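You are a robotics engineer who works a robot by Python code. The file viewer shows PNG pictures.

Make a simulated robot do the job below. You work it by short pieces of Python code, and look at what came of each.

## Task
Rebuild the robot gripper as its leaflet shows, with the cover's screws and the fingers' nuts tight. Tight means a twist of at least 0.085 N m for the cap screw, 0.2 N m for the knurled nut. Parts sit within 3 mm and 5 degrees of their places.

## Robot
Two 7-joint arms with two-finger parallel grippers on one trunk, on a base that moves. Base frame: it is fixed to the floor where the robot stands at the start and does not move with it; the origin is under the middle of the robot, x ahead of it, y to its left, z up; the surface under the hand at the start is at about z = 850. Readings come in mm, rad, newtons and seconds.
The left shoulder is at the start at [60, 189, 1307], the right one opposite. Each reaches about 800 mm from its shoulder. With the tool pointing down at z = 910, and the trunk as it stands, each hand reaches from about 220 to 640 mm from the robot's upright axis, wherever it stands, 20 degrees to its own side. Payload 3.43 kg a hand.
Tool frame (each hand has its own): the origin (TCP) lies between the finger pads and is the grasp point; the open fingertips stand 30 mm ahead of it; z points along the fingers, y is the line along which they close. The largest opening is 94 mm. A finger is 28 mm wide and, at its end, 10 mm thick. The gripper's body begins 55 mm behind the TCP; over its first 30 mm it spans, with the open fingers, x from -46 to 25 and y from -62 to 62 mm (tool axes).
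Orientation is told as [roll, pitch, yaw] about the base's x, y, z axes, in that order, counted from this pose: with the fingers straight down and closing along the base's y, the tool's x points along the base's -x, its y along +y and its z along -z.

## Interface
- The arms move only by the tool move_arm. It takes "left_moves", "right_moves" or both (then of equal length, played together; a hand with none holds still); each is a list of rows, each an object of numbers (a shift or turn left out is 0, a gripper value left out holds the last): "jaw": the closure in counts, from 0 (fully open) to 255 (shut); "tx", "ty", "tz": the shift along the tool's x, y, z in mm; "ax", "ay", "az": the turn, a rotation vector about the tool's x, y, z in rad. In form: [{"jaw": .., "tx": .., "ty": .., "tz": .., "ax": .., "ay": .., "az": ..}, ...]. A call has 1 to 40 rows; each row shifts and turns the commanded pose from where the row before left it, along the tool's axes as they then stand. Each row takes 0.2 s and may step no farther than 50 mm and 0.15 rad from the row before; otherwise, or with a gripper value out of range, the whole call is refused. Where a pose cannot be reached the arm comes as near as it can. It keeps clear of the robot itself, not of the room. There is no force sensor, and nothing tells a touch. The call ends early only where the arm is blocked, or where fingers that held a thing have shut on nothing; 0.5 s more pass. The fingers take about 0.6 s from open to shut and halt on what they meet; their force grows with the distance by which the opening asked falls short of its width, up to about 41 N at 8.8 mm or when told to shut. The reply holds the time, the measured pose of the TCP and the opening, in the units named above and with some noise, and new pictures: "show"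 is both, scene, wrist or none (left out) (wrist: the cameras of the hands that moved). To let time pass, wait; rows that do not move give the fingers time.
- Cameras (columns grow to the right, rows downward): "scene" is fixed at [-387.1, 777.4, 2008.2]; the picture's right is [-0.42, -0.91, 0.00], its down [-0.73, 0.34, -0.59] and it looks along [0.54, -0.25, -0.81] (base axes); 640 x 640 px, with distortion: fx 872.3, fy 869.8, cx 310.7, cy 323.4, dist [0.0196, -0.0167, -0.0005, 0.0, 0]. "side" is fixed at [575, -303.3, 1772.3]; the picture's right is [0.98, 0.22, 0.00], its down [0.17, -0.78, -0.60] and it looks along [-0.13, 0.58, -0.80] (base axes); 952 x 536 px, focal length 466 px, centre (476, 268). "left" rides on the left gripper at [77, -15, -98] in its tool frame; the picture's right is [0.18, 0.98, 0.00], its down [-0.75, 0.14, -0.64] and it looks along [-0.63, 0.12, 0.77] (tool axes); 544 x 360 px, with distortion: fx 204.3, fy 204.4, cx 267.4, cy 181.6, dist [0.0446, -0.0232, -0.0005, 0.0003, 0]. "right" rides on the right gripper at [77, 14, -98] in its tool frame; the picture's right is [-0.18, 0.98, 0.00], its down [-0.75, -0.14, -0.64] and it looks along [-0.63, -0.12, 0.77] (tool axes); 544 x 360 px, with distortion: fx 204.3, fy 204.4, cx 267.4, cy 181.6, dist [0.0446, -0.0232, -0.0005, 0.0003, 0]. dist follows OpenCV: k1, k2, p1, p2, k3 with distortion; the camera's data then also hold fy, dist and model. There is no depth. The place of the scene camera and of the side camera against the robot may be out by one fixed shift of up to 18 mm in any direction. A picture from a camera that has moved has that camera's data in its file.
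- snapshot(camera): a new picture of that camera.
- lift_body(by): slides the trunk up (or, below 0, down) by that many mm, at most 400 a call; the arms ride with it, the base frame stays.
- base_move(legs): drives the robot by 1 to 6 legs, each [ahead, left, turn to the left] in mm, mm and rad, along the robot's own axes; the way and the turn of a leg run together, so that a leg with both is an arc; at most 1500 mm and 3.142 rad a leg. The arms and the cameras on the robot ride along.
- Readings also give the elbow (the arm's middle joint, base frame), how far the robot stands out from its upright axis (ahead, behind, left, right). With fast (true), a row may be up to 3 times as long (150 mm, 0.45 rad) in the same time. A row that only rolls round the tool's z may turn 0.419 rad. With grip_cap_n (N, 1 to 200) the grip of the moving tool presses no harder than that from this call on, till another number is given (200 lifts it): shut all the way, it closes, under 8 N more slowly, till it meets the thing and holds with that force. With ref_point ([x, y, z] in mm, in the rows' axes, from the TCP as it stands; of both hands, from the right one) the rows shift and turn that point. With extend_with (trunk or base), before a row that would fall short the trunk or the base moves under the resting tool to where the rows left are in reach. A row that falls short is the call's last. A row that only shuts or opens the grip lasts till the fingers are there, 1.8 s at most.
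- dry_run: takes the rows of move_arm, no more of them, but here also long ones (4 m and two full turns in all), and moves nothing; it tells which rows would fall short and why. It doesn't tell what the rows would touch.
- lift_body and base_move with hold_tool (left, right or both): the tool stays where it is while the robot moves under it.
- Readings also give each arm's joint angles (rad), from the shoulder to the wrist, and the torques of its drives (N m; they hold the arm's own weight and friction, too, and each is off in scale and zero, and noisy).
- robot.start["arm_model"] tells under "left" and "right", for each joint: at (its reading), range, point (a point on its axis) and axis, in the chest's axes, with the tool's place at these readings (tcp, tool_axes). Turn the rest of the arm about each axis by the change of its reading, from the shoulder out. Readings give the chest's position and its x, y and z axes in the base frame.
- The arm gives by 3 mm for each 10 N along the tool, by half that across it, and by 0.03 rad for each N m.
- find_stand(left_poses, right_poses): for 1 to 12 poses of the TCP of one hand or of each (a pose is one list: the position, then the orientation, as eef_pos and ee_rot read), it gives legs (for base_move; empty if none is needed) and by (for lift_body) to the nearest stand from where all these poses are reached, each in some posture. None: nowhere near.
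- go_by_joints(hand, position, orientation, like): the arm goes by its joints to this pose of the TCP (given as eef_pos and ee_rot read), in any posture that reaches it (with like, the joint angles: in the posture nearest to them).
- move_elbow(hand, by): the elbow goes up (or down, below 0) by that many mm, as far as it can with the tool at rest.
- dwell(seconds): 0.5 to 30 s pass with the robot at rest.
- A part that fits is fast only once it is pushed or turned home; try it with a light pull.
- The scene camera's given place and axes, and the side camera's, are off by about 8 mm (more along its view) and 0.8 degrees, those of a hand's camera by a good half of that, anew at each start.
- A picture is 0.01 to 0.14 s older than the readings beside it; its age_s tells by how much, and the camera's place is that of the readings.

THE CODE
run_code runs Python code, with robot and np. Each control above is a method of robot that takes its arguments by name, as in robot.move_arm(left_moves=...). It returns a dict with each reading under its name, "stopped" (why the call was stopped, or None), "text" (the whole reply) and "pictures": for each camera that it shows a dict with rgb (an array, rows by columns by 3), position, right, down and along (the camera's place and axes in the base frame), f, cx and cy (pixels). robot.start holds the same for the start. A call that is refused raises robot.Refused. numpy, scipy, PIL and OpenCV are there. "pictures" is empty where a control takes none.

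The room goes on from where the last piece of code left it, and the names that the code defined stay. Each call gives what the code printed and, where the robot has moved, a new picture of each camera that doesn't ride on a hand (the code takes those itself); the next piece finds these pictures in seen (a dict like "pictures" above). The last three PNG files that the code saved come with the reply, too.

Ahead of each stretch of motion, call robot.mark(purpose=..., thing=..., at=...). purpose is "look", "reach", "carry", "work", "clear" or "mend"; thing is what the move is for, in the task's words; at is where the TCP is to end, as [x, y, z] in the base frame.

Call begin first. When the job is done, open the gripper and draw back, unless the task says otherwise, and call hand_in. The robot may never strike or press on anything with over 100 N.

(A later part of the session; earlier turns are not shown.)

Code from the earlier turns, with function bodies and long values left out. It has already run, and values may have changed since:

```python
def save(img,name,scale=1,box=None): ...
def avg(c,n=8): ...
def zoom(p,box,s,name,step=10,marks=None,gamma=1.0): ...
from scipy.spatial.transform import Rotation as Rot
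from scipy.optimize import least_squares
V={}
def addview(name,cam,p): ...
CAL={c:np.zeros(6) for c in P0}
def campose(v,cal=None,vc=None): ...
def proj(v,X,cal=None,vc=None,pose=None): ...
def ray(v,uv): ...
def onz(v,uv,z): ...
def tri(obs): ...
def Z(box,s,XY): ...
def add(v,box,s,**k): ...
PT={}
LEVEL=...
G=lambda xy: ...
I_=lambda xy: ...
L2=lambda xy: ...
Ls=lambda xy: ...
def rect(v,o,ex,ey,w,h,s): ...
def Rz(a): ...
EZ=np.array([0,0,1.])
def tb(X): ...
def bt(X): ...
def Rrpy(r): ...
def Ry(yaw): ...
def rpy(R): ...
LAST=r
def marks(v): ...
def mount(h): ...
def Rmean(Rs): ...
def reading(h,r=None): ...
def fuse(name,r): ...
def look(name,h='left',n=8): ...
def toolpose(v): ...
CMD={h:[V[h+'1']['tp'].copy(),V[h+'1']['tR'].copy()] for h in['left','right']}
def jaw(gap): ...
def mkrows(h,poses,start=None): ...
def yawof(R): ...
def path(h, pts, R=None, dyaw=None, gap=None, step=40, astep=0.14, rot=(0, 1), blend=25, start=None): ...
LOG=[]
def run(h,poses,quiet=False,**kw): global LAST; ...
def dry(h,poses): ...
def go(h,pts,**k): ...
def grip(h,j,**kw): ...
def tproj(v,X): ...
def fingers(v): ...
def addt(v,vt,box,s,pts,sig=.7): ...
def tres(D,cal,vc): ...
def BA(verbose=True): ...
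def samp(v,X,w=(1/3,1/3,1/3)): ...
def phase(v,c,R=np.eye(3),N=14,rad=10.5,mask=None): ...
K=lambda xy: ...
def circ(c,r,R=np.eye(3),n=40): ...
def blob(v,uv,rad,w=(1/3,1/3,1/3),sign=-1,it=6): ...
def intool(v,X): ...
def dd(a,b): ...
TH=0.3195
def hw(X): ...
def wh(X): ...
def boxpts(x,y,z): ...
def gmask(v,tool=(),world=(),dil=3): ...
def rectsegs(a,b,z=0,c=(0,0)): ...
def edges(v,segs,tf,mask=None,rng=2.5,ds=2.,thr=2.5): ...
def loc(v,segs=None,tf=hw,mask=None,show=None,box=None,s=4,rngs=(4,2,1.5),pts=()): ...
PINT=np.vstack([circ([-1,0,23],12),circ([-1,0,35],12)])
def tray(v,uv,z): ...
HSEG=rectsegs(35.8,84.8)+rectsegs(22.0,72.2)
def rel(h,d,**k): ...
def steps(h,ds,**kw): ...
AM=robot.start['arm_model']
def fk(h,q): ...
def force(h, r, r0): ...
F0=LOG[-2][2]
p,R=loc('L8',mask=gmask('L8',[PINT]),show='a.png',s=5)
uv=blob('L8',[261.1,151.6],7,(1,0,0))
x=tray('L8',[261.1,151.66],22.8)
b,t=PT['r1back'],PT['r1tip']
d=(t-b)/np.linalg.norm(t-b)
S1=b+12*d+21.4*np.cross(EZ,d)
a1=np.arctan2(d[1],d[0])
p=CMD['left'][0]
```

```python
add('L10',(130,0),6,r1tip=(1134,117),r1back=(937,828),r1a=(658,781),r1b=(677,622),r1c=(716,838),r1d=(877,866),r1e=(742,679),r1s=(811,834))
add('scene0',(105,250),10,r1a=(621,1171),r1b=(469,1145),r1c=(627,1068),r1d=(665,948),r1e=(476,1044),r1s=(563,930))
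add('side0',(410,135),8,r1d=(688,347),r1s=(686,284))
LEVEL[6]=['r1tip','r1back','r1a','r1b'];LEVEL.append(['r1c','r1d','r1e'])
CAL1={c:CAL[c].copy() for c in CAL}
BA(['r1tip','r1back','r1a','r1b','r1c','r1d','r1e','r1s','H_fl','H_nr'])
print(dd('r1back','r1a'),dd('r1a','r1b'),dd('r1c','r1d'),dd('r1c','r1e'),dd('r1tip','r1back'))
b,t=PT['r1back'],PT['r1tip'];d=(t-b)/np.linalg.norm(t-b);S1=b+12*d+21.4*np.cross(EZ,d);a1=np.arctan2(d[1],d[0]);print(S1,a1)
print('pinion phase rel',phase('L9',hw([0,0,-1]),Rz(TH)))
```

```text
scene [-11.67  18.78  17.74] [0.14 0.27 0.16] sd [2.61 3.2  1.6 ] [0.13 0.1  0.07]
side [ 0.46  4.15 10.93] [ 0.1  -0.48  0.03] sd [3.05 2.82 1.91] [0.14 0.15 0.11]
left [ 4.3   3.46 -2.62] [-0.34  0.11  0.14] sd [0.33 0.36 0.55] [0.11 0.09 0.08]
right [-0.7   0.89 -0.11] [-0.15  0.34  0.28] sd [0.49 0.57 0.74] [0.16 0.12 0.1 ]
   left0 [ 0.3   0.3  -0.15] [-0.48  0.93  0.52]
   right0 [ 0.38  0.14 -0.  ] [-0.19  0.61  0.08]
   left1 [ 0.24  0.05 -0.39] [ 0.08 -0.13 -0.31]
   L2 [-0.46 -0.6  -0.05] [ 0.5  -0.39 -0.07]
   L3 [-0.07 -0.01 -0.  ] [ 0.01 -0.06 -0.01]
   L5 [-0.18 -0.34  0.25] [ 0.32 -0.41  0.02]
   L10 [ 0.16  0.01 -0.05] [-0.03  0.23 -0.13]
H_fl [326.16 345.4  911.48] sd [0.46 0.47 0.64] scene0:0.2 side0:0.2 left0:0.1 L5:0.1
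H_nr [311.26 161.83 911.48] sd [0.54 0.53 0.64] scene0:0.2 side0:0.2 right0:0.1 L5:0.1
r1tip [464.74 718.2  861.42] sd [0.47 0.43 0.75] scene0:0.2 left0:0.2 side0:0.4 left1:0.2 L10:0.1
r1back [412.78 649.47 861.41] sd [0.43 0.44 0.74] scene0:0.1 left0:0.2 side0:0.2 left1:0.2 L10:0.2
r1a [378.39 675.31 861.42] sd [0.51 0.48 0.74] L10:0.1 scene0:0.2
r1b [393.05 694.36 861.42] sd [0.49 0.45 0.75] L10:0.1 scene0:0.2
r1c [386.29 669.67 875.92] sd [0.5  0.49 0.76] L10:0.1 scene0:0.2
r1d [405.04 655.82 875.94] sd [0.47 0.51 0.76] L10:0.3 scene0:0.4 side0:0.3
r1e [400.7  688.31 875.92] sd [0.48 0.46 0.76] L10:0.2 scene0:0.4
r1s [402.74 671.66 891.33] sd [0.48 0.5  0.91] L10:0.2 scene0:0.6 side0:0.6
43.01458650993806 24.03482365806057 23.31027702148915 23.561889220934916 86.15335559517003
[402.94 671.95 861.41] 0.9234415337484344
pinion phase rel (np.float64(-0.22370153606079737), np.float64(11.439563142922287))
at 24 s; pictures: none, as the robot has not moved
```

```python
CAL.update(CAL1)
go('left',[[S1[0]+2,S1[1],910],[S1[0]+2,S1[1],895]],R=Ry(a1-np.pi),step=18,gap=36)
look('L11')
A_=lambda *x:np.array(x,float)
RSEG=[(A_(-12,-21.5,0),A_(74,-21.5,0)),(A_(74,-21.5,0),A_(74,-13,0)),(A_(12,11.8,0),A_(12,21.5,0)),(A_(12,21.5,0),A_(-12,21.5,0)),(A_(12,-11.8,14.5),A_(12,11.8,14.5)),(A_(12,11.8,14.5),A_(-12,11.8,14.5)),(A_(-12,11.8,14.5),A_(-12,-11.8,14.5)),(A_(-12,21.5,0),A_(-12,13,0)),(A_(-12,-14,0),A_(-12,-21.5,0))]
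def fitobj(v,segs,c,R,sig=(3,3,.5,.002,.002,.05),mask=None,show=None,s=6,rngs=(4,2,1.5),pts=(),quiet=False):
    e=np.zeros(6);sig=np.array(sig,float)
    def mk(e): 
        Rr=Rot.from_rotvec(e[3:]).as_matrix()@R;return lambda X:c+e[:3]+np.asarray(X,float)@Rr.T
    for rng in rngs:
        X,n,uv,g,k=edges(v,segs,mk(e),mask,rng,ds=1.2)
        def res(e): return np.concatenate([((proj(v,mk(e)(X))-uv)*n).sum(1)/.5*np.minimum(1,g/8),e/sig]+[(proj(v,mk(e)(a))-b)/.15 for a,b in pts])
        e=least_squares(res,e,x_scale=[1,1,1,.01,.01,.01],loss='soft_l1').x
    tf=mk(e);r=((proj(v,tf(X))-uv)*n).sum(1)
    if not quiet: print(v,'obj d',e[:3],e[3:]*1000,'| seg res',' '.join('%d:%.2f(%d)'%(j,np.median(r[k==j]),(k==j).sum()) for j in np.unique(k)))
    if show:
        box=(int(max(0,uv[:,0].min()-30)),int(max(0,uv[:,1].min()-15)),int(uv[:,0].max()+30),int(uv[:,1].max()+20))
        zoom(V[v],box,s,show,gamma=.7,marks=[proj(v,tf(np.linspace(a,b,8))) for a,b in segs])
    return c+e[:3],Rot.from_rotvec(e[3:]).as_matrix()@R
c,Ro=fitobj('L11',RSEG,S1,Rz(a1),mask=gmask('L11',dil=1),show='a.png')
print(intool('L11',c),toolpose('L11')[1].T@Ro*1000)
```

```text
t 25.4 cmd [404.94 671.95 895.  ] err [-0.84  0.75 -0.7 ] [-0.6  -0.8   3.15] gap 38.0 q7 -2.4 tau [-0.57, -13.16, -5.98, -0.86, 0.03, 0.01, 0.02] chest z 1306.2
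L11 cam-derived [403.26 671.18 894.92] [    1.46    -1.25 -2215.09] eef [404.1 672.7 894.3] [    1.     0. -2215.]
L11 obj d [ 0.34 -0.08 -0.86] [ 0.5  -0.25  2.23] | seg res 0:0.03(48) 1:-0.08(5) 2:0.27(2) 4:0.17(17) 5:0.08(18) 6:0.27(13) 7:0.10(1) 8:-0.04(1)
[-0.27 -0.32 34.06] [[ 1000.       0.88    -1.18]
 [    0.88 -1000.       1.33]
 [   -1.18    -1.33 -1000.  ]]
at 25 s; pictures: scene, side, a.png
```

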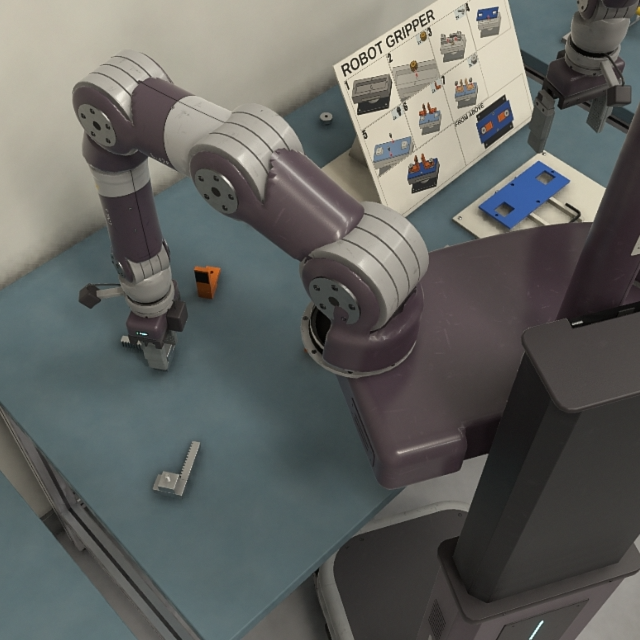

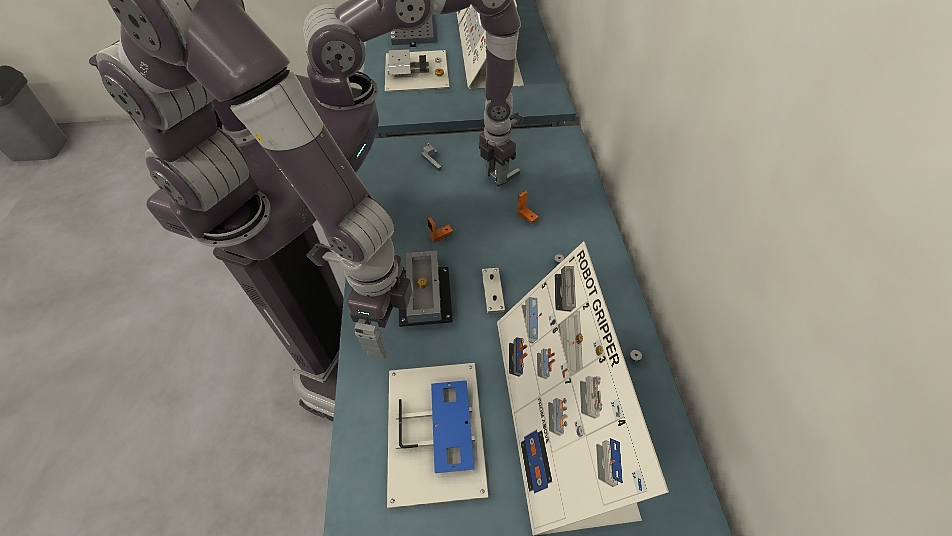

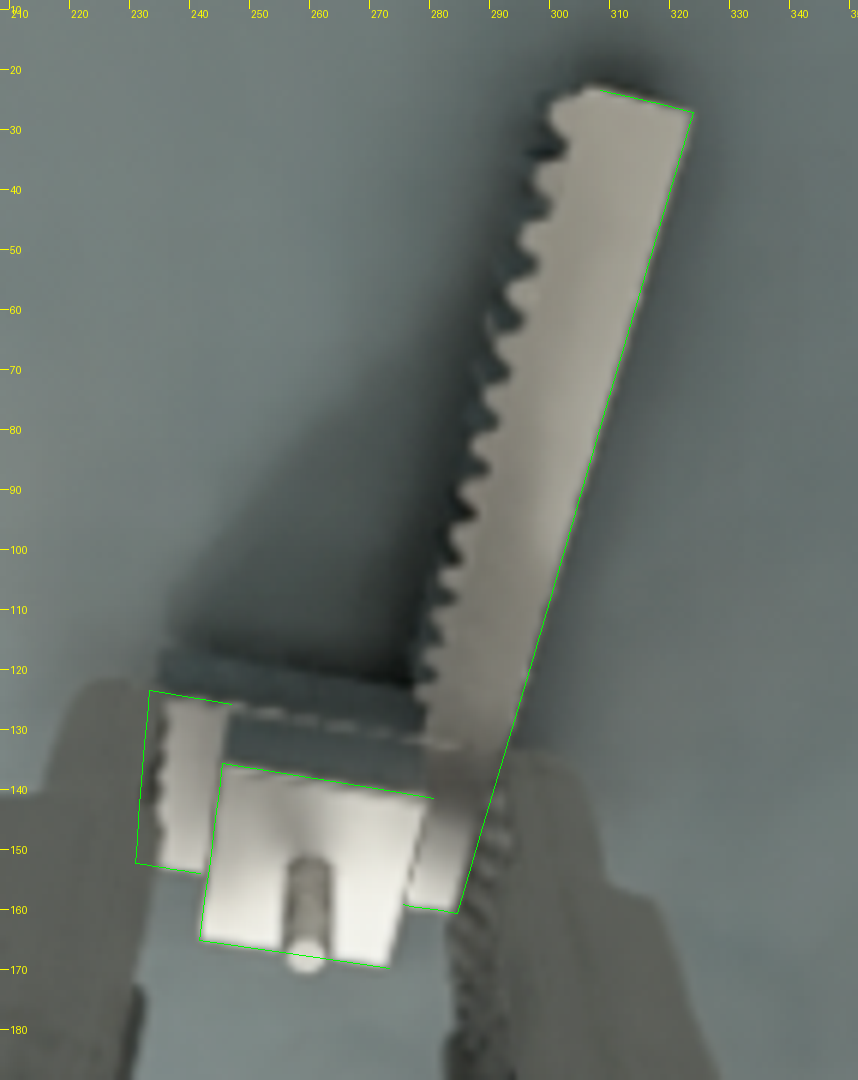

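```python
grip('left',255,grip_cap_n=35)
look('L12')
bw=11.55
RSEG=[(A_(-12,-21.5,0),A_(74,-21.5,0)),(A_(74,-21.5,0),A_(74,-13,0)),(A_(12,bw,0),A_(12,21.5,0)),(A_(12,21.5,0),A_(-12,21.5,0)),(A_(11.9,-bw,14.5),A_(11.9,bw,14.5)),(A_(12,bw,14.5),A_(-12,bw,14.5)),(A_(-11.9,bw,14.5),A_(-11.9,-bw,14.5)),(A_(-12,21.5,0),A_(-12,13,0)),(A_(-12,-14,0),A_(-12,-21.5,0))]
c,Ro=fitobj('L12',RSEG,S1,Rz(a1),mask=gmask('L12',dil=1));print(intool('L12',c),toolpose('L12')[1].T@Ro*1000)
GR=(intool('L12',c),toolpose('L12')[1].T@Ro)
T=hw([0,-58.8,0])
robot.mark(purpose='carry',thing='rack',at=[T[0],T[1],944])
p=CMD['left'][0]
go('left',[[p[0],p[1],1000],[T[0],T[1],1000],[T[0],T[1],968]],R=Ry(TH-np.pi/2),blend=45,rot=(.1,.9))
look('L13')
RT=[boxpts((-13,13),(-22,22),(18,46)),boxpts((10,75),(8,22),(33,46))]
PW=[hw(np.vstack([circ([0,0,0],12),circ([0,0,-12],12)]))]
def rackstate(v,show='a.png',world=PW):
    p,R=loc(v,mask=gmask(v,RT,world,dil=2))
    c,Ro=fitobj(v,RSEG,p+R@GR[0],R@GR[1],sig=(.3,.3,.2,.002,.01,.005),mask=gmask(v,dil=1),rngs=(1.5,1))
    print('stud',wh(c),'arm tip back corner',wh(c+Ro@[74,-21.5,0]),'block corners',wh(c+Ro@[-12,-21.5,-11]),wh(c+Ro@[-12,21.5,-11]))
    zoom(V[v],(150,0,390,200),6,show,gamma=.7,marks=[proj(v,hw(np.linspace(a,b,8))) for a,b in HSEG]+[proj(v,c+np.linspace(a,b,8)@Ro.T) for a,b in RSEG])
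rackstate('L13')
```

```text
t 26.9 cmd [404.94 671.95 895.  ] err [-0.94 -0.25  0.8 ] [-2.2   0.41  3.15] gap 23.6 q7 -2.398 tau [0.37, -12.96, -6.9, -0.73, -0.1, -0.12, -0.07] chest z 1306.3
L12 cam-derived [403.51 670.66 894.83] [    1.26    -2.73 -2214.43] eef [404.  671.7 895.8] [    1.    -2. -2215.]
L12 obj d [ 0.94 -1.02 -0.7 ] [-0.51  0.49 -0.6 ] | seg res 0:0.00(48) 1:0.09(5) 4:-0.21(13) 6:-0.19(11)
[-0.03  0.21 34.61] [[  999.99     4.03    -1.66]
 [    4.03  -999.99     1.22]
 [   -1.66    -1.23 -1000.  ]]
t 28.3 cmd [337.27 197.78 968.  ] err [ 59.23 431.92  32.2 ] [   2.89   -2.32 -814.71] gap 0.0 q7 -2.464 tau [-0.02, -11.58, -5.47, -1.28, -0.03, 0.02, 0.0] chest z 1305.9
STOPPED t: 28.3
left_eef_pos: [396.5, 629.7, 1000.2]
left_ee_rot: [0.002, 0.003, -2.066]
left_finger_gap: 0.0
left_joint angles: [0.562, 0.92, -0.024, 2.211, -0.021, 0.03, -2.464]
left_joint torques: [-0.02, -11.58, -5.47, -1.28, -0.03, 0.02, 0.0]
left_elbow: [352.9, 609.1, 1475.7]
right_eef_pos: [350.3, 31.6, 1139.8]
right_ee_rot: [-0.002, 0.002, 0.005]
right_finger_gap: 94.1
right_joint angles: [0.168, 0.264, 0.33, 2.089, -0.002, 0.461, -0.312]
right_joint torques: [0.06, -11.52, -8.0, -2.63, -0.05, -0.06, 0.0]
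right_elbow: [207.2, 76.1, 1572.5]
left joints allow a turn about the tool's z of: [0.698, -5.585]
trunk travel left (down, up): [-879.0, 111.0]
robot x, y, heading: [20.9, 321.1, -0.141]
stands out: [415.0, 230.0, 460.0, 303.0]
chest position: [22.8, 321.5, 1305.9]
chest axes: [[0.99, -0.1409, -0.0015], [0.1409, 0.99, -0.0009], [0.0016, 0.0007, 1.0]]
stopped in row 4 (left hand): the held thing left the tool; the commanded pose is now the measured one
Traceback (most recent call last):
  File "code26", line 11, in <module>
    go('left',[[p[0],p[1],1000],[T[0],T[1],1000],[T[0],T[1],968]],R=Ry(TH-np.pi/2),blend=45,rot=(.1,.9))
    ~~^^^^^^^^^^^^^^^^^^^^^^^^^^^^^^^^^^^^^^^^^^^^^^^^^^^^^^^^^^^^^^^^^^^^^^^^^^^^^^^^^^^^^^^^^^^^^^^^^^
  File "code11", line 77, in go
    return run(h,path(h,pts,**k),**kw)
  File "code11", line 72, in run
    print('STOPPED',r['text']);CMD[h]=[p,R];raise RuntimeError('stopped')
                                            ^^^^^^^^^^^^^^^^^^^^^^^^^^^^^
RuntimeError: stopped
at 28 s; pictures: scene, side
```

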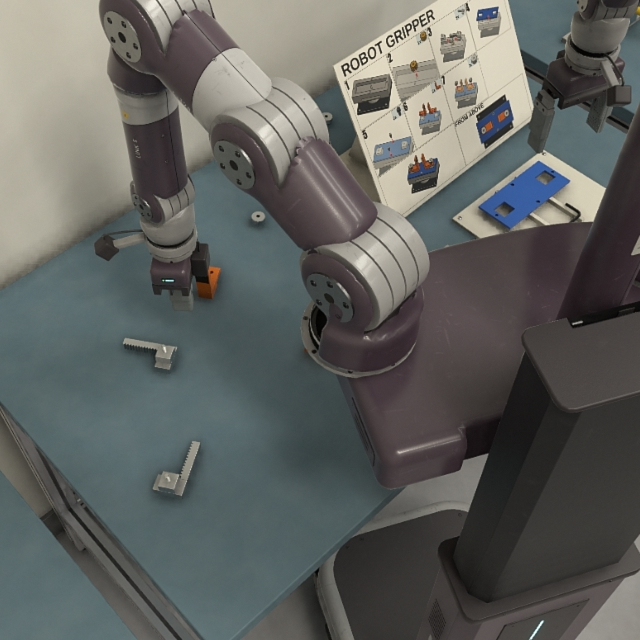

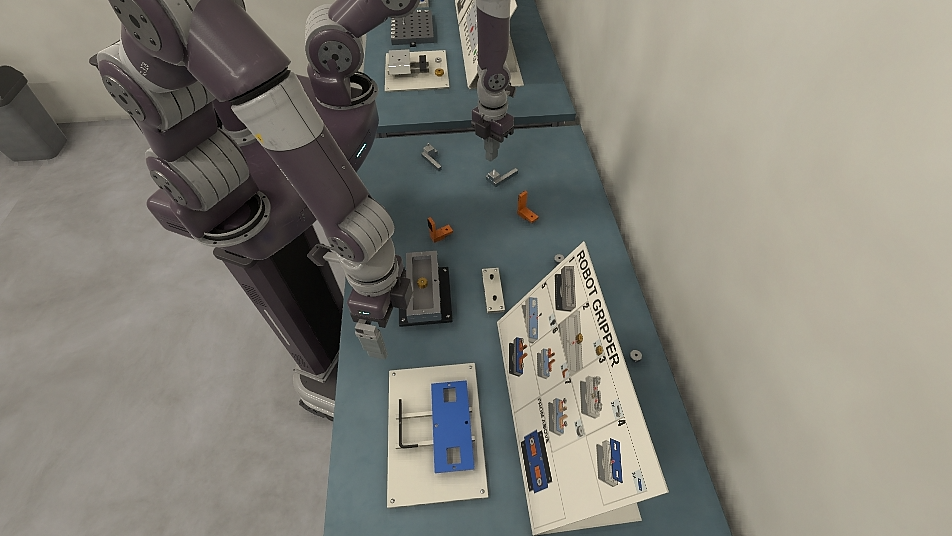

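```python
zoom(V['L12'],(190,10,350,220),6,'a.png',gamma=.7,marks=fingers('L12'))
look('L14');zoom(V['L14'],(150,0,390,220),5,'b.png',gamma=.7,marks=fingers('L14'))
look('S14','scene');look('D14','side')
a=zoom(V['S14'],(110,260,220,380),7,'c.png',gamma=.7);b=zoom(V['D14'],(455,100,535,195),840/95,'c.png',gamma=.7)
save(np.hstack([np.array(a)[:839],np.array(b)[:839]]),'c.png')
print(LOG[-2][2]['text'])
```

```text
L14 cam-derived [ 397.16  628.58 1000.28] [    0.48     1.63 -2065.03] eef [ 396.5  629.7 1000.2] [    2.     3. -2066.]
t: 26.9
left_eef_pos: [404.0, 671.7, 895.8]
left_ee_rot: [0.001, -0.002, -2.215]
left_finger_gap: 23.6
left_joint angles: [0.667, 1.155, 0.197, 1.792, -0.344, -0.003, -2.398]
left_joint torques: [0.37, -12.96, -6.9, -0.73, -0.1, -0.12, -0.07]
left_elbow: [370.5, 654.2, 1372.7]
right_eef_pos: [350.4, 32.5, 1139.5]
right_ee_rot: [-0.002, 0.002, 0.005]
right_finger_gap: 94.1
right_joint angles: [0.168, 0.264, 0.33, 2.089, -0.002, 0.461, -0.312]
right_joint torques: [-0.17, -10.64, -8.2, -3.04, -0.07, -0.02, 0.0]
right_elbow: [207.2, 76.1, 1572.5]
left joints allow a turn about the tool's z of: [2.967, -6.283]
trunk travel left (down, up): [-882.0, 108.0]
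robot x, y, heading: [20.9, 321.1, -0.141]
stands out: [415.0, 230.0, 501.0, 304.0]
chest position: [22.5, 322.0, 1306.3]
chest axes: [[0.99, -0.1409, -0.0014], [0.1409, 0.99, -0.0008], [0.0015, 0.0006, 1.0]]
at 28 s; pictures: a.png, b.png, c.png
```

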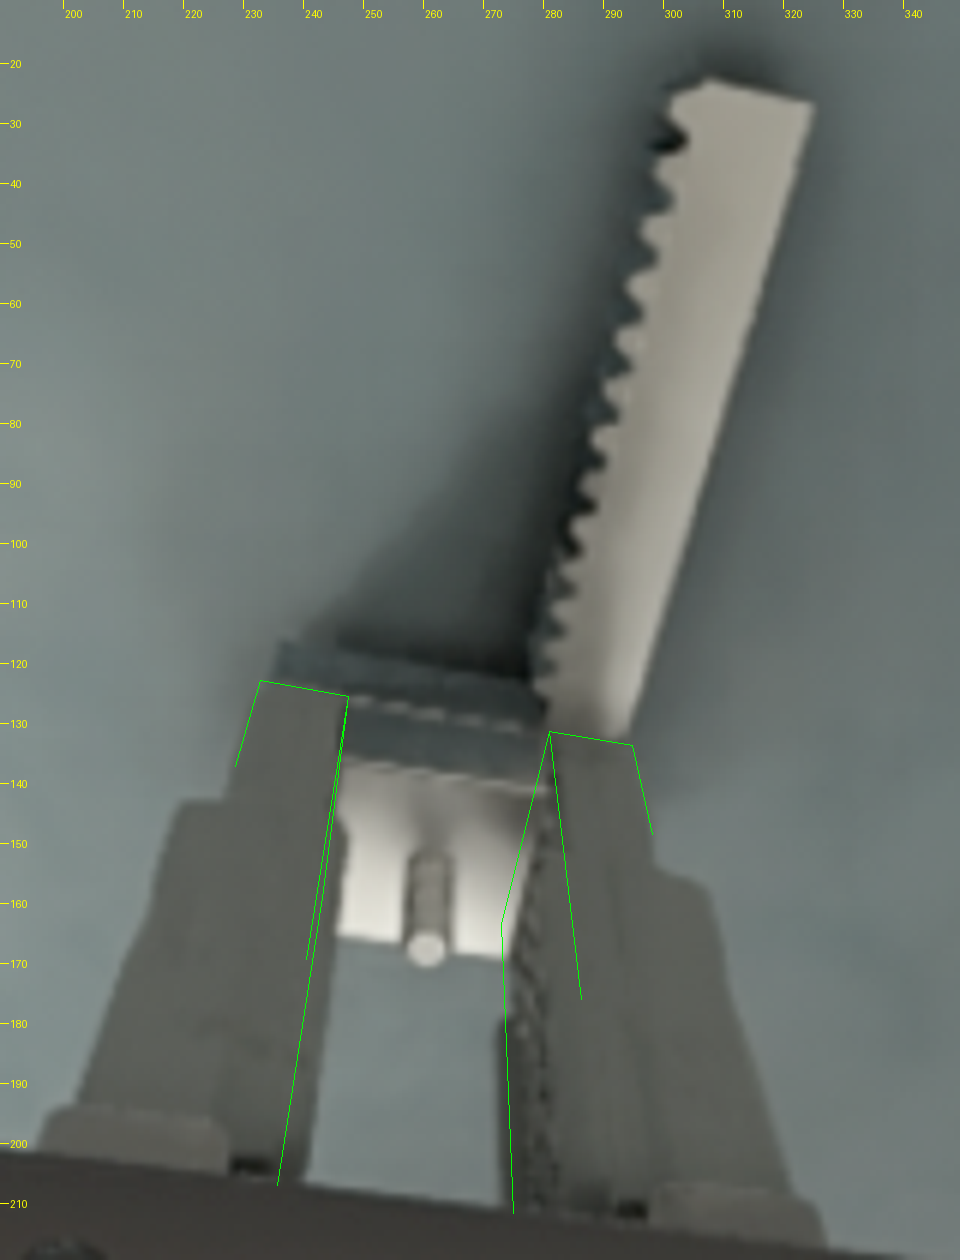

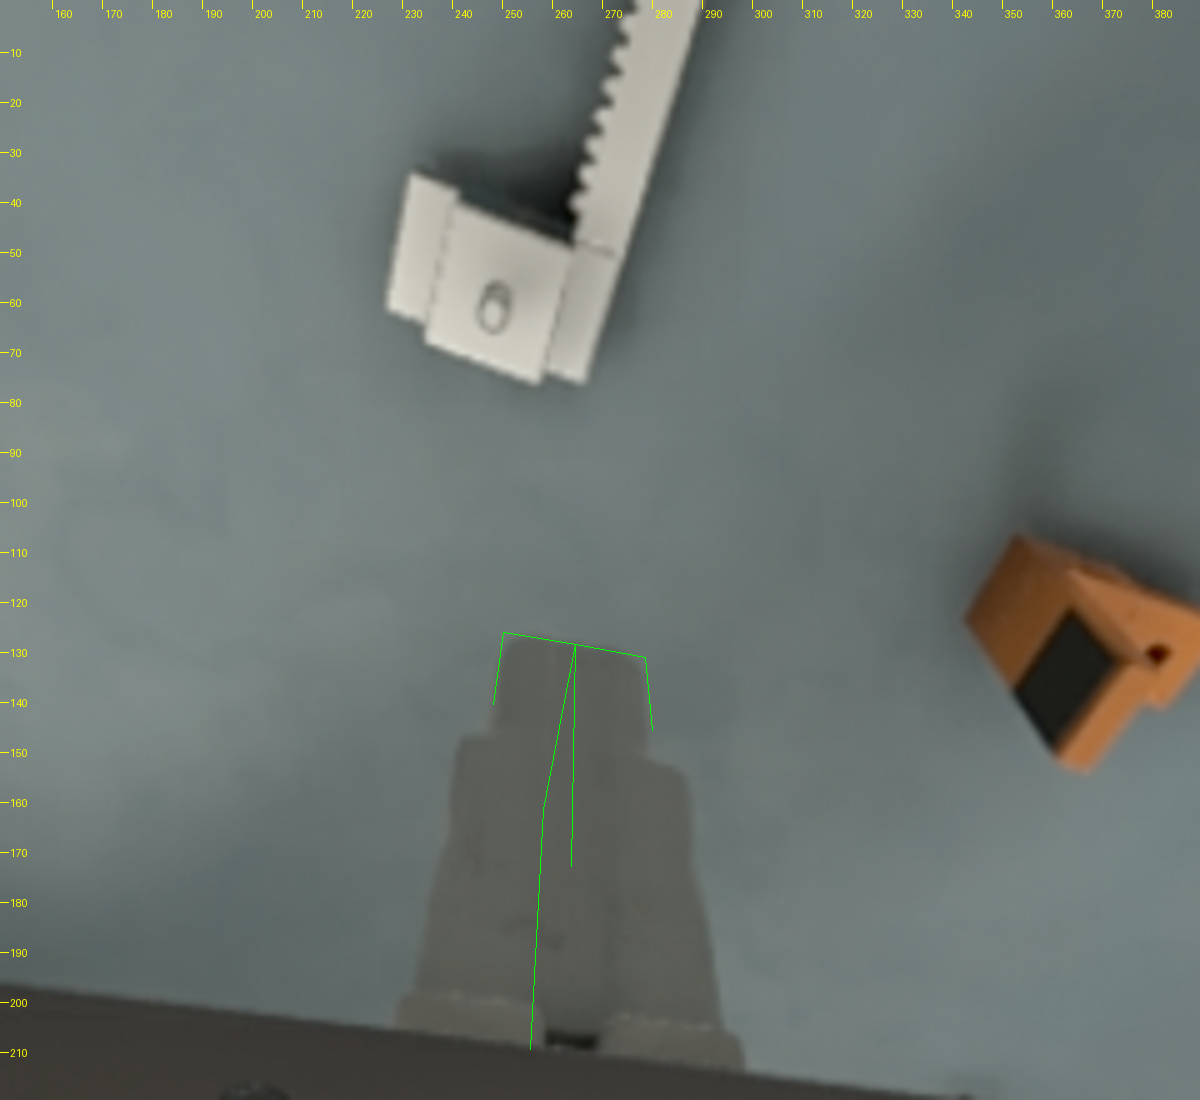

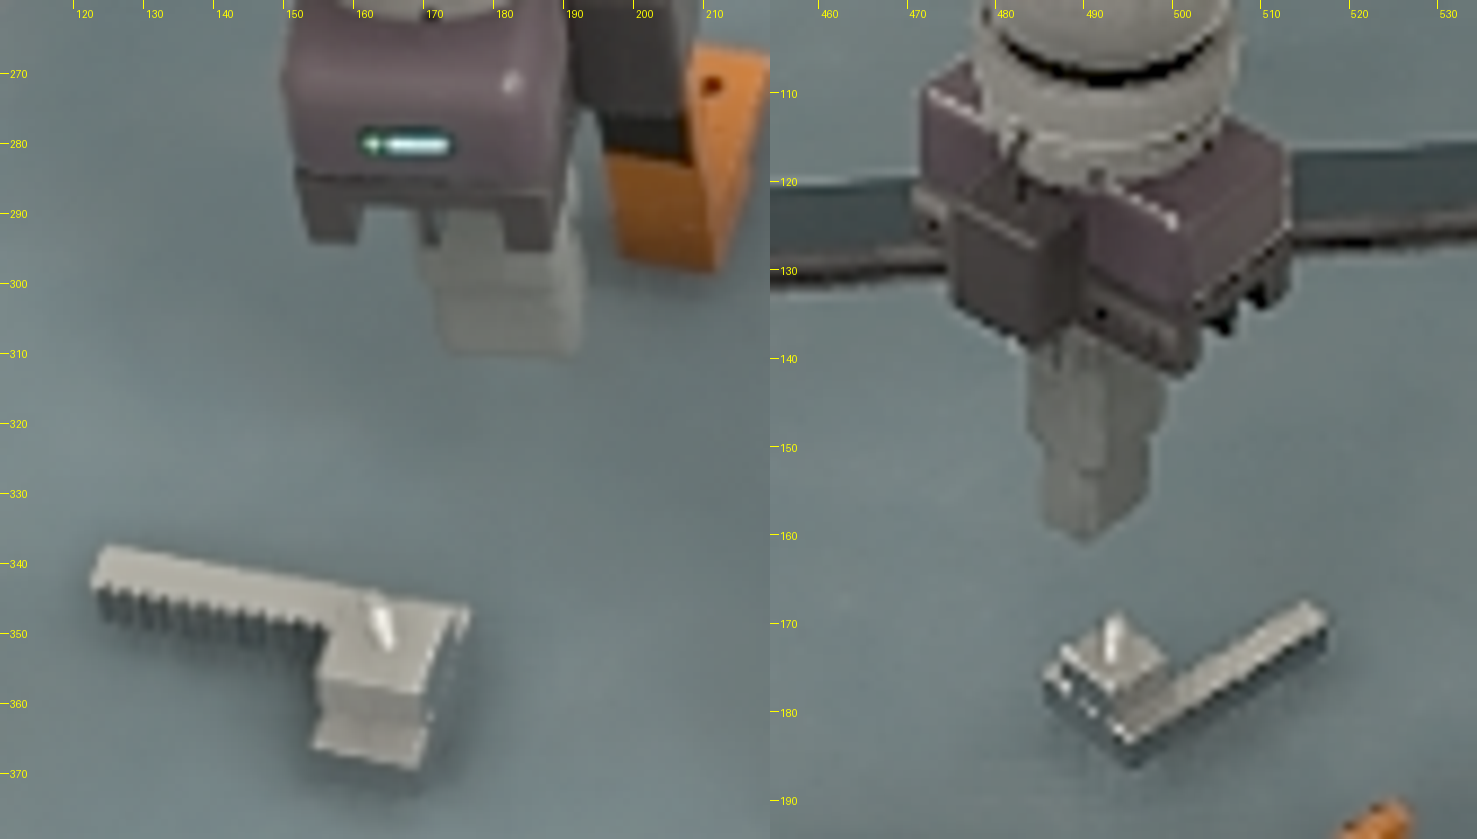

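```python
CMD['left']=[V['L14']['tp'].copy(),V['L14']['tR'].copy()]
c0=onz('L14',Z((150,0),5,(493,315)),891.3);c0[2]=861.4
S1,Ro=fitobj('L14',RSEG,c0,Rz(a1),sig=(3,3,.2,.002,.002,.05),mask=gmask('L14',dil=1));a1=np.arctan2(Ro[1,0],Ro[0,0]);print(S1,a1)
T=S1+2.5*Ro[:,0]
robot.mark(purpose='mend',thing='rack',at=[T[0],T[1],893.5])
go('left',[[T[0]+1,T[1],945],[T[0]+1,T[1],897]],R=Ry(a1-np.pi),step=25,gap=38,rot=(0,.6))
look('L15');c,Ro=fitobj('L15',RSEG,S1,Rz(a1),mask=gmask('L15',dil=1),show='a.png')
print(intool('L15',c),toolpose('L15')[1].T@Ro*1000)
```

```text
L14 obj d [ 0.03 -0.1  -0.26] [0.65 1.34 9.25] | seg res 0:0.04(50) 2:0.36(6) 3:-0.01(18) 4:0.07(17) 5:0.51(17) 6:0.14(17) 7:0.13(5) 8:-0.05(4)
[397.02 670.04 861.14] 0.9326876753307919
t 29.9 cmd [399.51 672.05 897.  ] err [-0.31  0.85 -1.7 ] [-3.18 -2.63  4.91] gap 38.2 q7 -2.55 tau [-0.69, -13.44, -5.77, -1.03, 0.08, 0.07, -0.14] chest z 1303.1
L15 cam-derived [398.   669.92 897.26] [    2.71    -1.58 -2204.41] eef [399.2 672.9 895.3] [    4.    -1. -2204.]
L15 obj d [ 0.55  0.29 -0.03] [ 0.72 -0.63 -3.09] | seg res 0:0.01(47) 1:-0.09(5) 2:-0.06(3) 4:0.35(17) 5:-0.04(18) 6:0.25(12) 7:0.16(1) 8:0.25(1)
[-1.43 -0.32 35.17] [[ 999.97    7.79   -2.24]
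 [   7.8  -999.96    3.27]
 [  -2.21   -3.29 -999.99]]
at 30 s; pictures: scene, side, a.png
```

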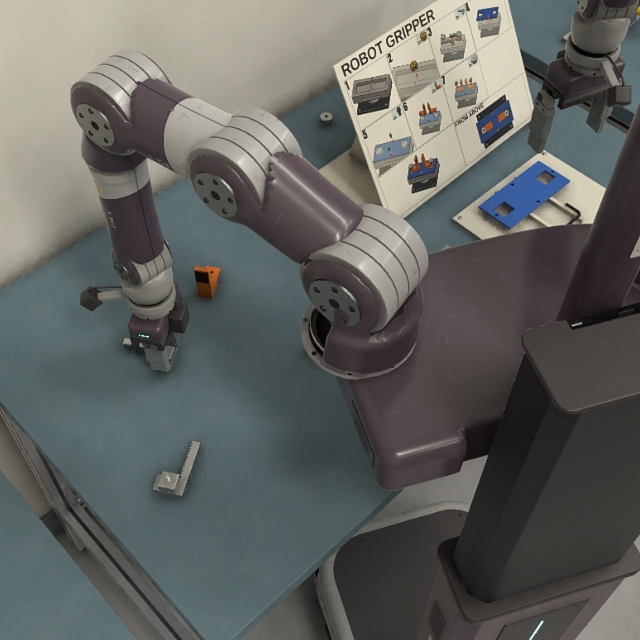

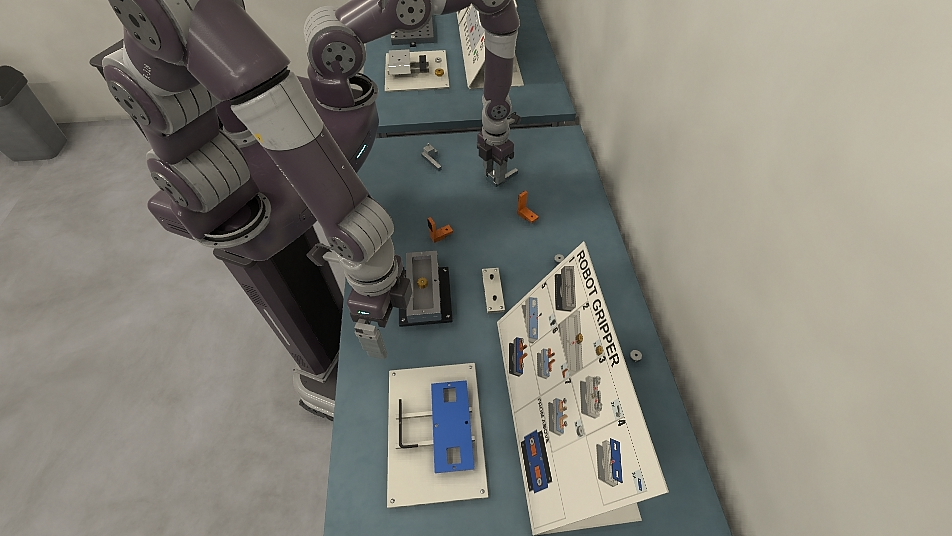

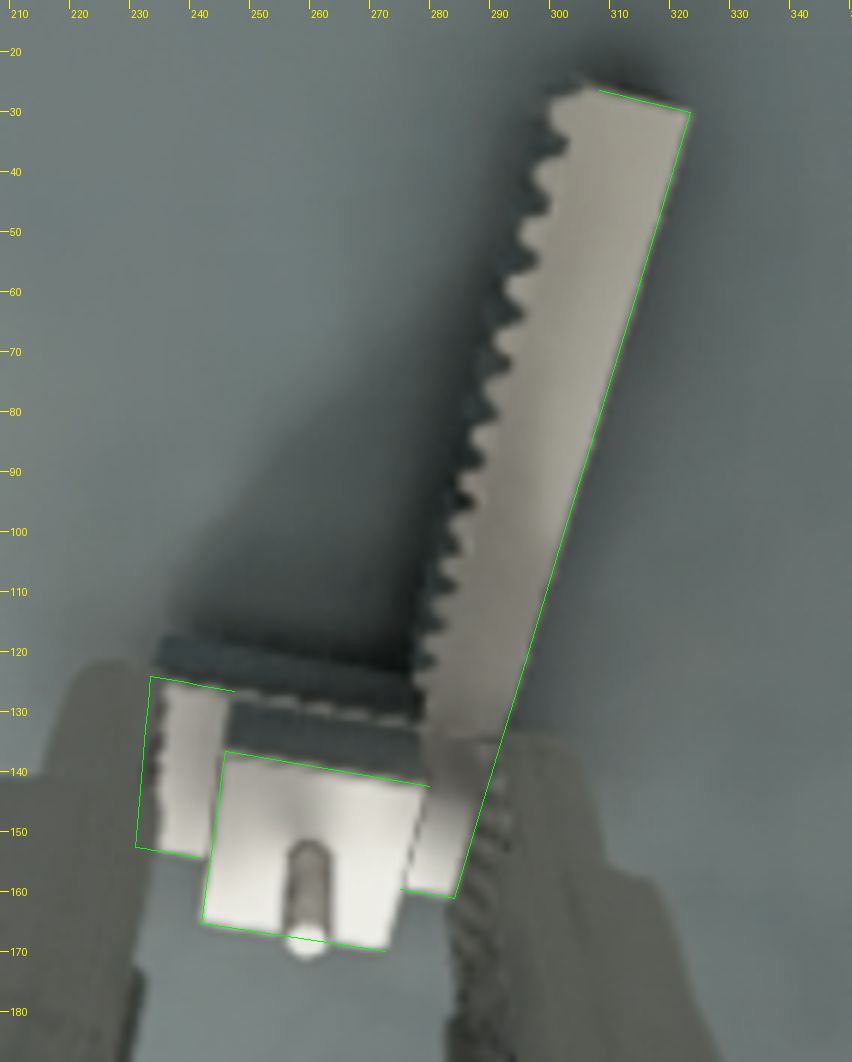

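```python
p,R=CMD['left'];p=p+[0,0,-3.2]+R[:,0]*.6;R=Rz(-.006)@R
run('left',[(p,R,None),(p,R,255)],grip_cap_n=200);F0=LAST
look('L16');c,Ro=fitobj('L16',RSEG,S1,Rz(a1),mask=gmask('L16',dil=1));print(intool('L16',c),toolpose('L16')[1].T@Ro*1000)
GR=(intool('L16',c),toolpose('L16')[1].T@Ro)
steps('left',[[0,0,2],[0,0,3],[0,0,3]]);print(force('left',LAST,F0))
look('L17')
a=zoom(V['L16'],(205,10,335,200),6,'a.png',gamma=.7);b=zoom(V['L17'],(205,10,335,200),6,'a.png',gamma=.7)
save(np.hstack([a,b]),'a.png')
```

```text
t 30.5 cmd [399.86 672.53 893.8 ] err [ 1.94  0.87 -0.5 ] [-2.   -1.    0.91] gap 23.6 q7 -2.55 tau [-0.88, -12.22, -4.39, 0.04, 0.06, 0.17, -0.04] chest z 1303.1
L16 cam-derived [400.18 670.27 893.6 ] [    0.93    -2.38 -2210.54] eef [401.8 673.4 893.3] [    2.    -1. -2214.]
L16 obj d [ 2.15 -0.84 -0.91] [ 0.22 -0.2  -8.77] | seg res 0:0.00(45) 1:0.04(5) 4:0.04(13) 6:0.11(11)
[-3.14  0.06 33.22] [[  999.98     5.4     -1.98]
 [    5.41  -999.98     1.43]
 [   -1.97    -1.44 -1000.  ]]
t 31.6 cmd [399.86 672.53 901.8 ] err [ 0.64 -1.13 -2.4 ] [-3.6   0.2   0.91] gap 23.6 q7 -2.532 tau [-0.71, -14.42, -6.7, -0.82, -0.02, -0.02, 0.04] chest z 1303.1
[-1.16 -1.03 -6.55]
L17 cam-derived [400.75 670.78 900.88] [    0.97    -4.72 -2213.26] eef [400.5 671.4 899.4] [    2.    -3. -2214.]
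at 32 s; pictures: scene, side, a.png
```

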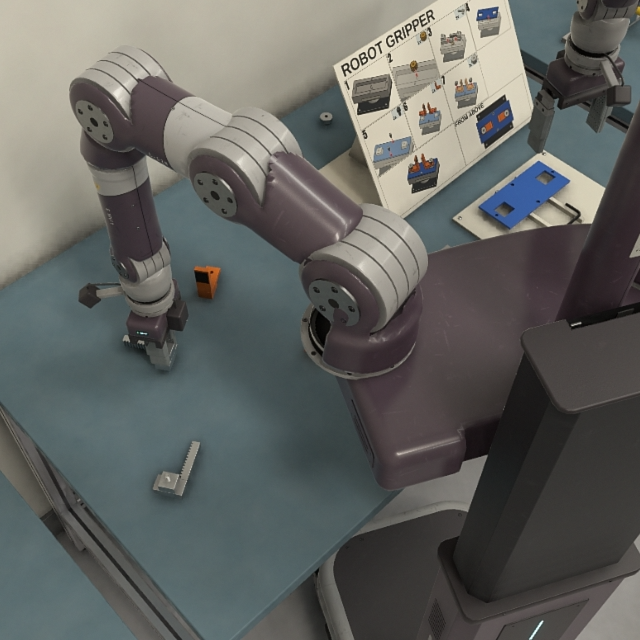

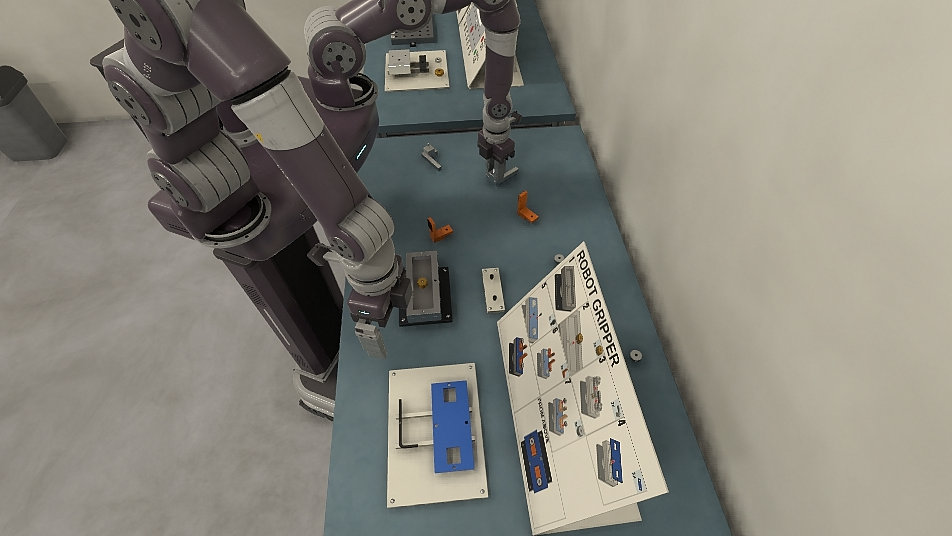

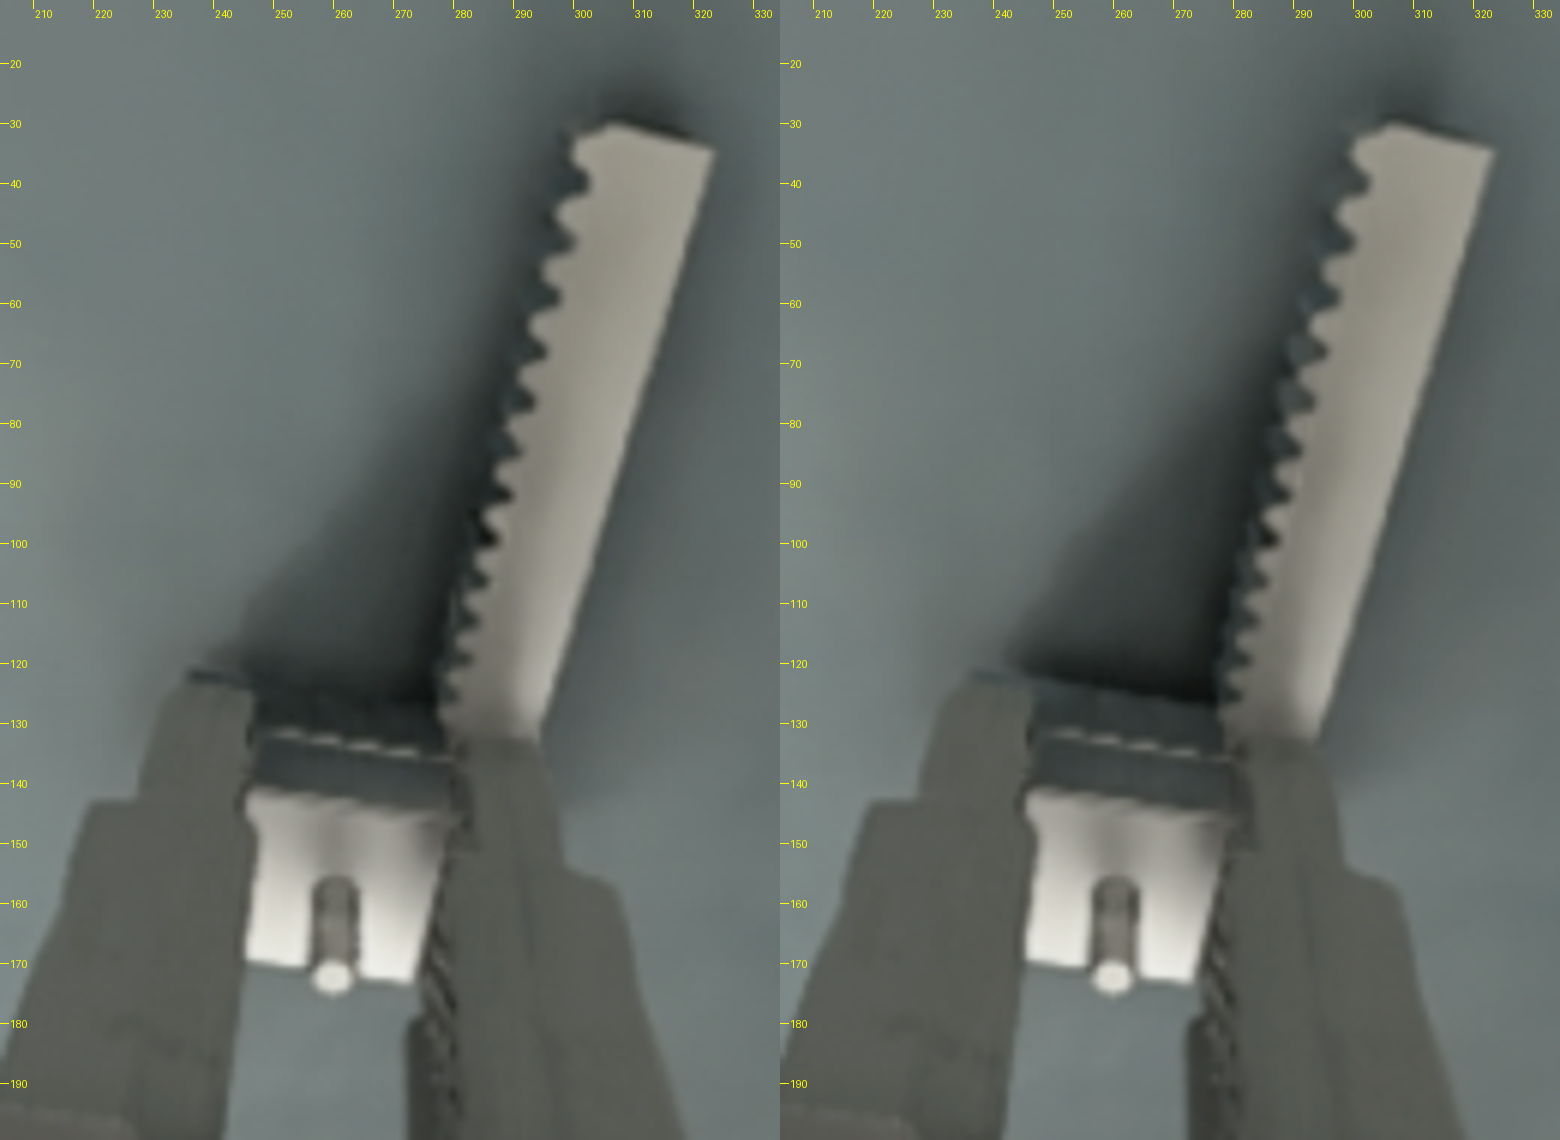

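```python
def path(h,pts,R=None,dyaw=None,gap=None,step=40,astep=.14,rot=(0,1),blend=25,start=None,ease=(8,10)):
    p0,Ra=start or CMD[h];R=Ra if R is None else R
    Q=[p0]+[np.array(p,float) for p in pts];S=[Q[0]]
    for i in range(1,len(Q)-1):
        a,b=Q[i-1]-Q[i],Q[i+1]-Q[i];la,lb=np.linalg.norm(a),np.linalg.norm(b);d=min(blend,la*.45,lb*.45)
        A,B=Q[i]+a/la*d,Q[i]+b/lb*d
        S+=[(1-t)**2*A+2*t*(1-t)*Q[i]+t*t*B for t in np.linspace(0,1,7)]
    S=np.array(S+[Q[-1]]);s=np.r_[0,np.cumsum(np.linalg.norm(np.diff(S,axis=0),axis=1))];L=max(s[-1],1e-6)
    if dyaw is None: dyaw=(yawof(R)-yawof(Ra)+np.pi)%(2*np.pi)-np.pi
    rest=Rot.from_matrix((Rz(dyaw)@Ra).T@R).as_rotvec();ang=abs(dyaw)+np.linalg.norm(rest)
    f=np.linspace(0,1,2001);g=np.clip((f-rot[0])/(rot[1]-rot[0]),0,1);fm=(f[1:]+f[:-1])/2*L
    st=np.minimum(step,np.minimum(np.sqrt(2*ease[0]*fm+9),np.sqrt(2*ease[1]*(L-fm)+9)))
    c=np.r_[0,np.cumsum(np.maximum(np.diff(f)*L/st,np.diff(g)*ang/astep))];n=max(1,int(np.ceil(c[-1]-1e-6)))
    out=[]
    for k in range(1,n+1):
        ff=np.interp(c[-1]*k/n,c,f);gg=np.interp(ff,f,g)
        P_=np.array([np.interp(ff*L,s,S[:,i]) for i in range(3)]) if k<n else Q[-1]
        out.append((P_,Rz(dyaw*gg)@Ra@Rot.from_rotvec(rest*gg).as_matrix(),None if gap is None else jaw(gap)))
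    return out
T=hw([0,-58.8+3,0])
robot.mark(purpose='carry',thing='rack',at=[T[0],T[1],943])
p=CMD['left'][0]
go('left',[[p[0],p[1],995],[T[0],T[1],995],[T[0],T[1],966]],R=Ry(TH-np.pi/2),blend=45,rot=(.1,.9),step=30,ease=(5,6))
look('L18')
RT=[boxpts((-16,10),(-22,22),(18,45)),boxpts((8,72),(8,22),(32,45))]
PW=[hw(np.vstack([circ([0,0,0],12),circ([0,0,-12],12)]))]
def rackstate(v,show='a.png',world=PW):
    p,R=loc(v,mask=gmask(v,RT,world,dil=2))
    c,Ro=fitobj(v,RSEG,p+R@GR[0],R@GR[1],sig=(.3,.3,.2,.002,.01,.005),mask=gmask(v,dil=1),rngs=(1.5,1))
    print('stud',wh(c),'arm tip back corner',wh(c+Ro@[74,-21.5,0]),'block corners',wh(c+Ro@[-12,-21.5,-11]),wh(c+Ro@[-12,21.5,-11]))
    zoom(V[v],(150,0,390,200),6,show,gamma=.7,marks=[proj(v,hw(np.linspace(a,b,8))) for a,b in HSEG]+[proj(v,c+np.linspace(a,b,8)@Ro.T) for a,b in RSEG])
rackstate('L18')
```

```text
t 37.6 cmd [336.33 200.62 966.  ] err [ 0.87 -1.22  1.2 ] [-3.48  0.95  3.29] gap 23.6 q7 -0.354 tau [0.27, -14.21, -6.87, -2.02, -0.09, 0.03, -0.03] chest z 1303.6
L18 cam-derived [336.46 199.08 967.32] [   -1.91    -4.52 -1248.63] eef [337.2 199.4 967.2] [   -2.    -3. -1248.]
L18 vc [ 0.46 -0.42  1.02] [-0.12  0.16 -0.5 ] | seg res 0:-0.17(41) 2:0.02(43) 4:0.29(34) 6:-0.01(5)
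  true-cmd [ 1.08 -1.45  0.22] [-4.38  0.78  3.47] tcp in housing [  0.57 -57.52  54.92] yaw rel -1.5673256769350599
L18 obj d [ 0.14  0.03 -0.51] [ -1.01 -13.63  -0.86] | seg res 0:0.00(45) 1:0.31(5) 4:-0.15(13) 6:-0.04(12)
stud [  0.72 -60.8   21.2 ] arm tip back corner [22.43 13.14 20.87] block corners [ 22.29 -72.94  10.48] [-20.71 -72.82  10.09]
at 38 s; pictures: scene, side, a.png
```

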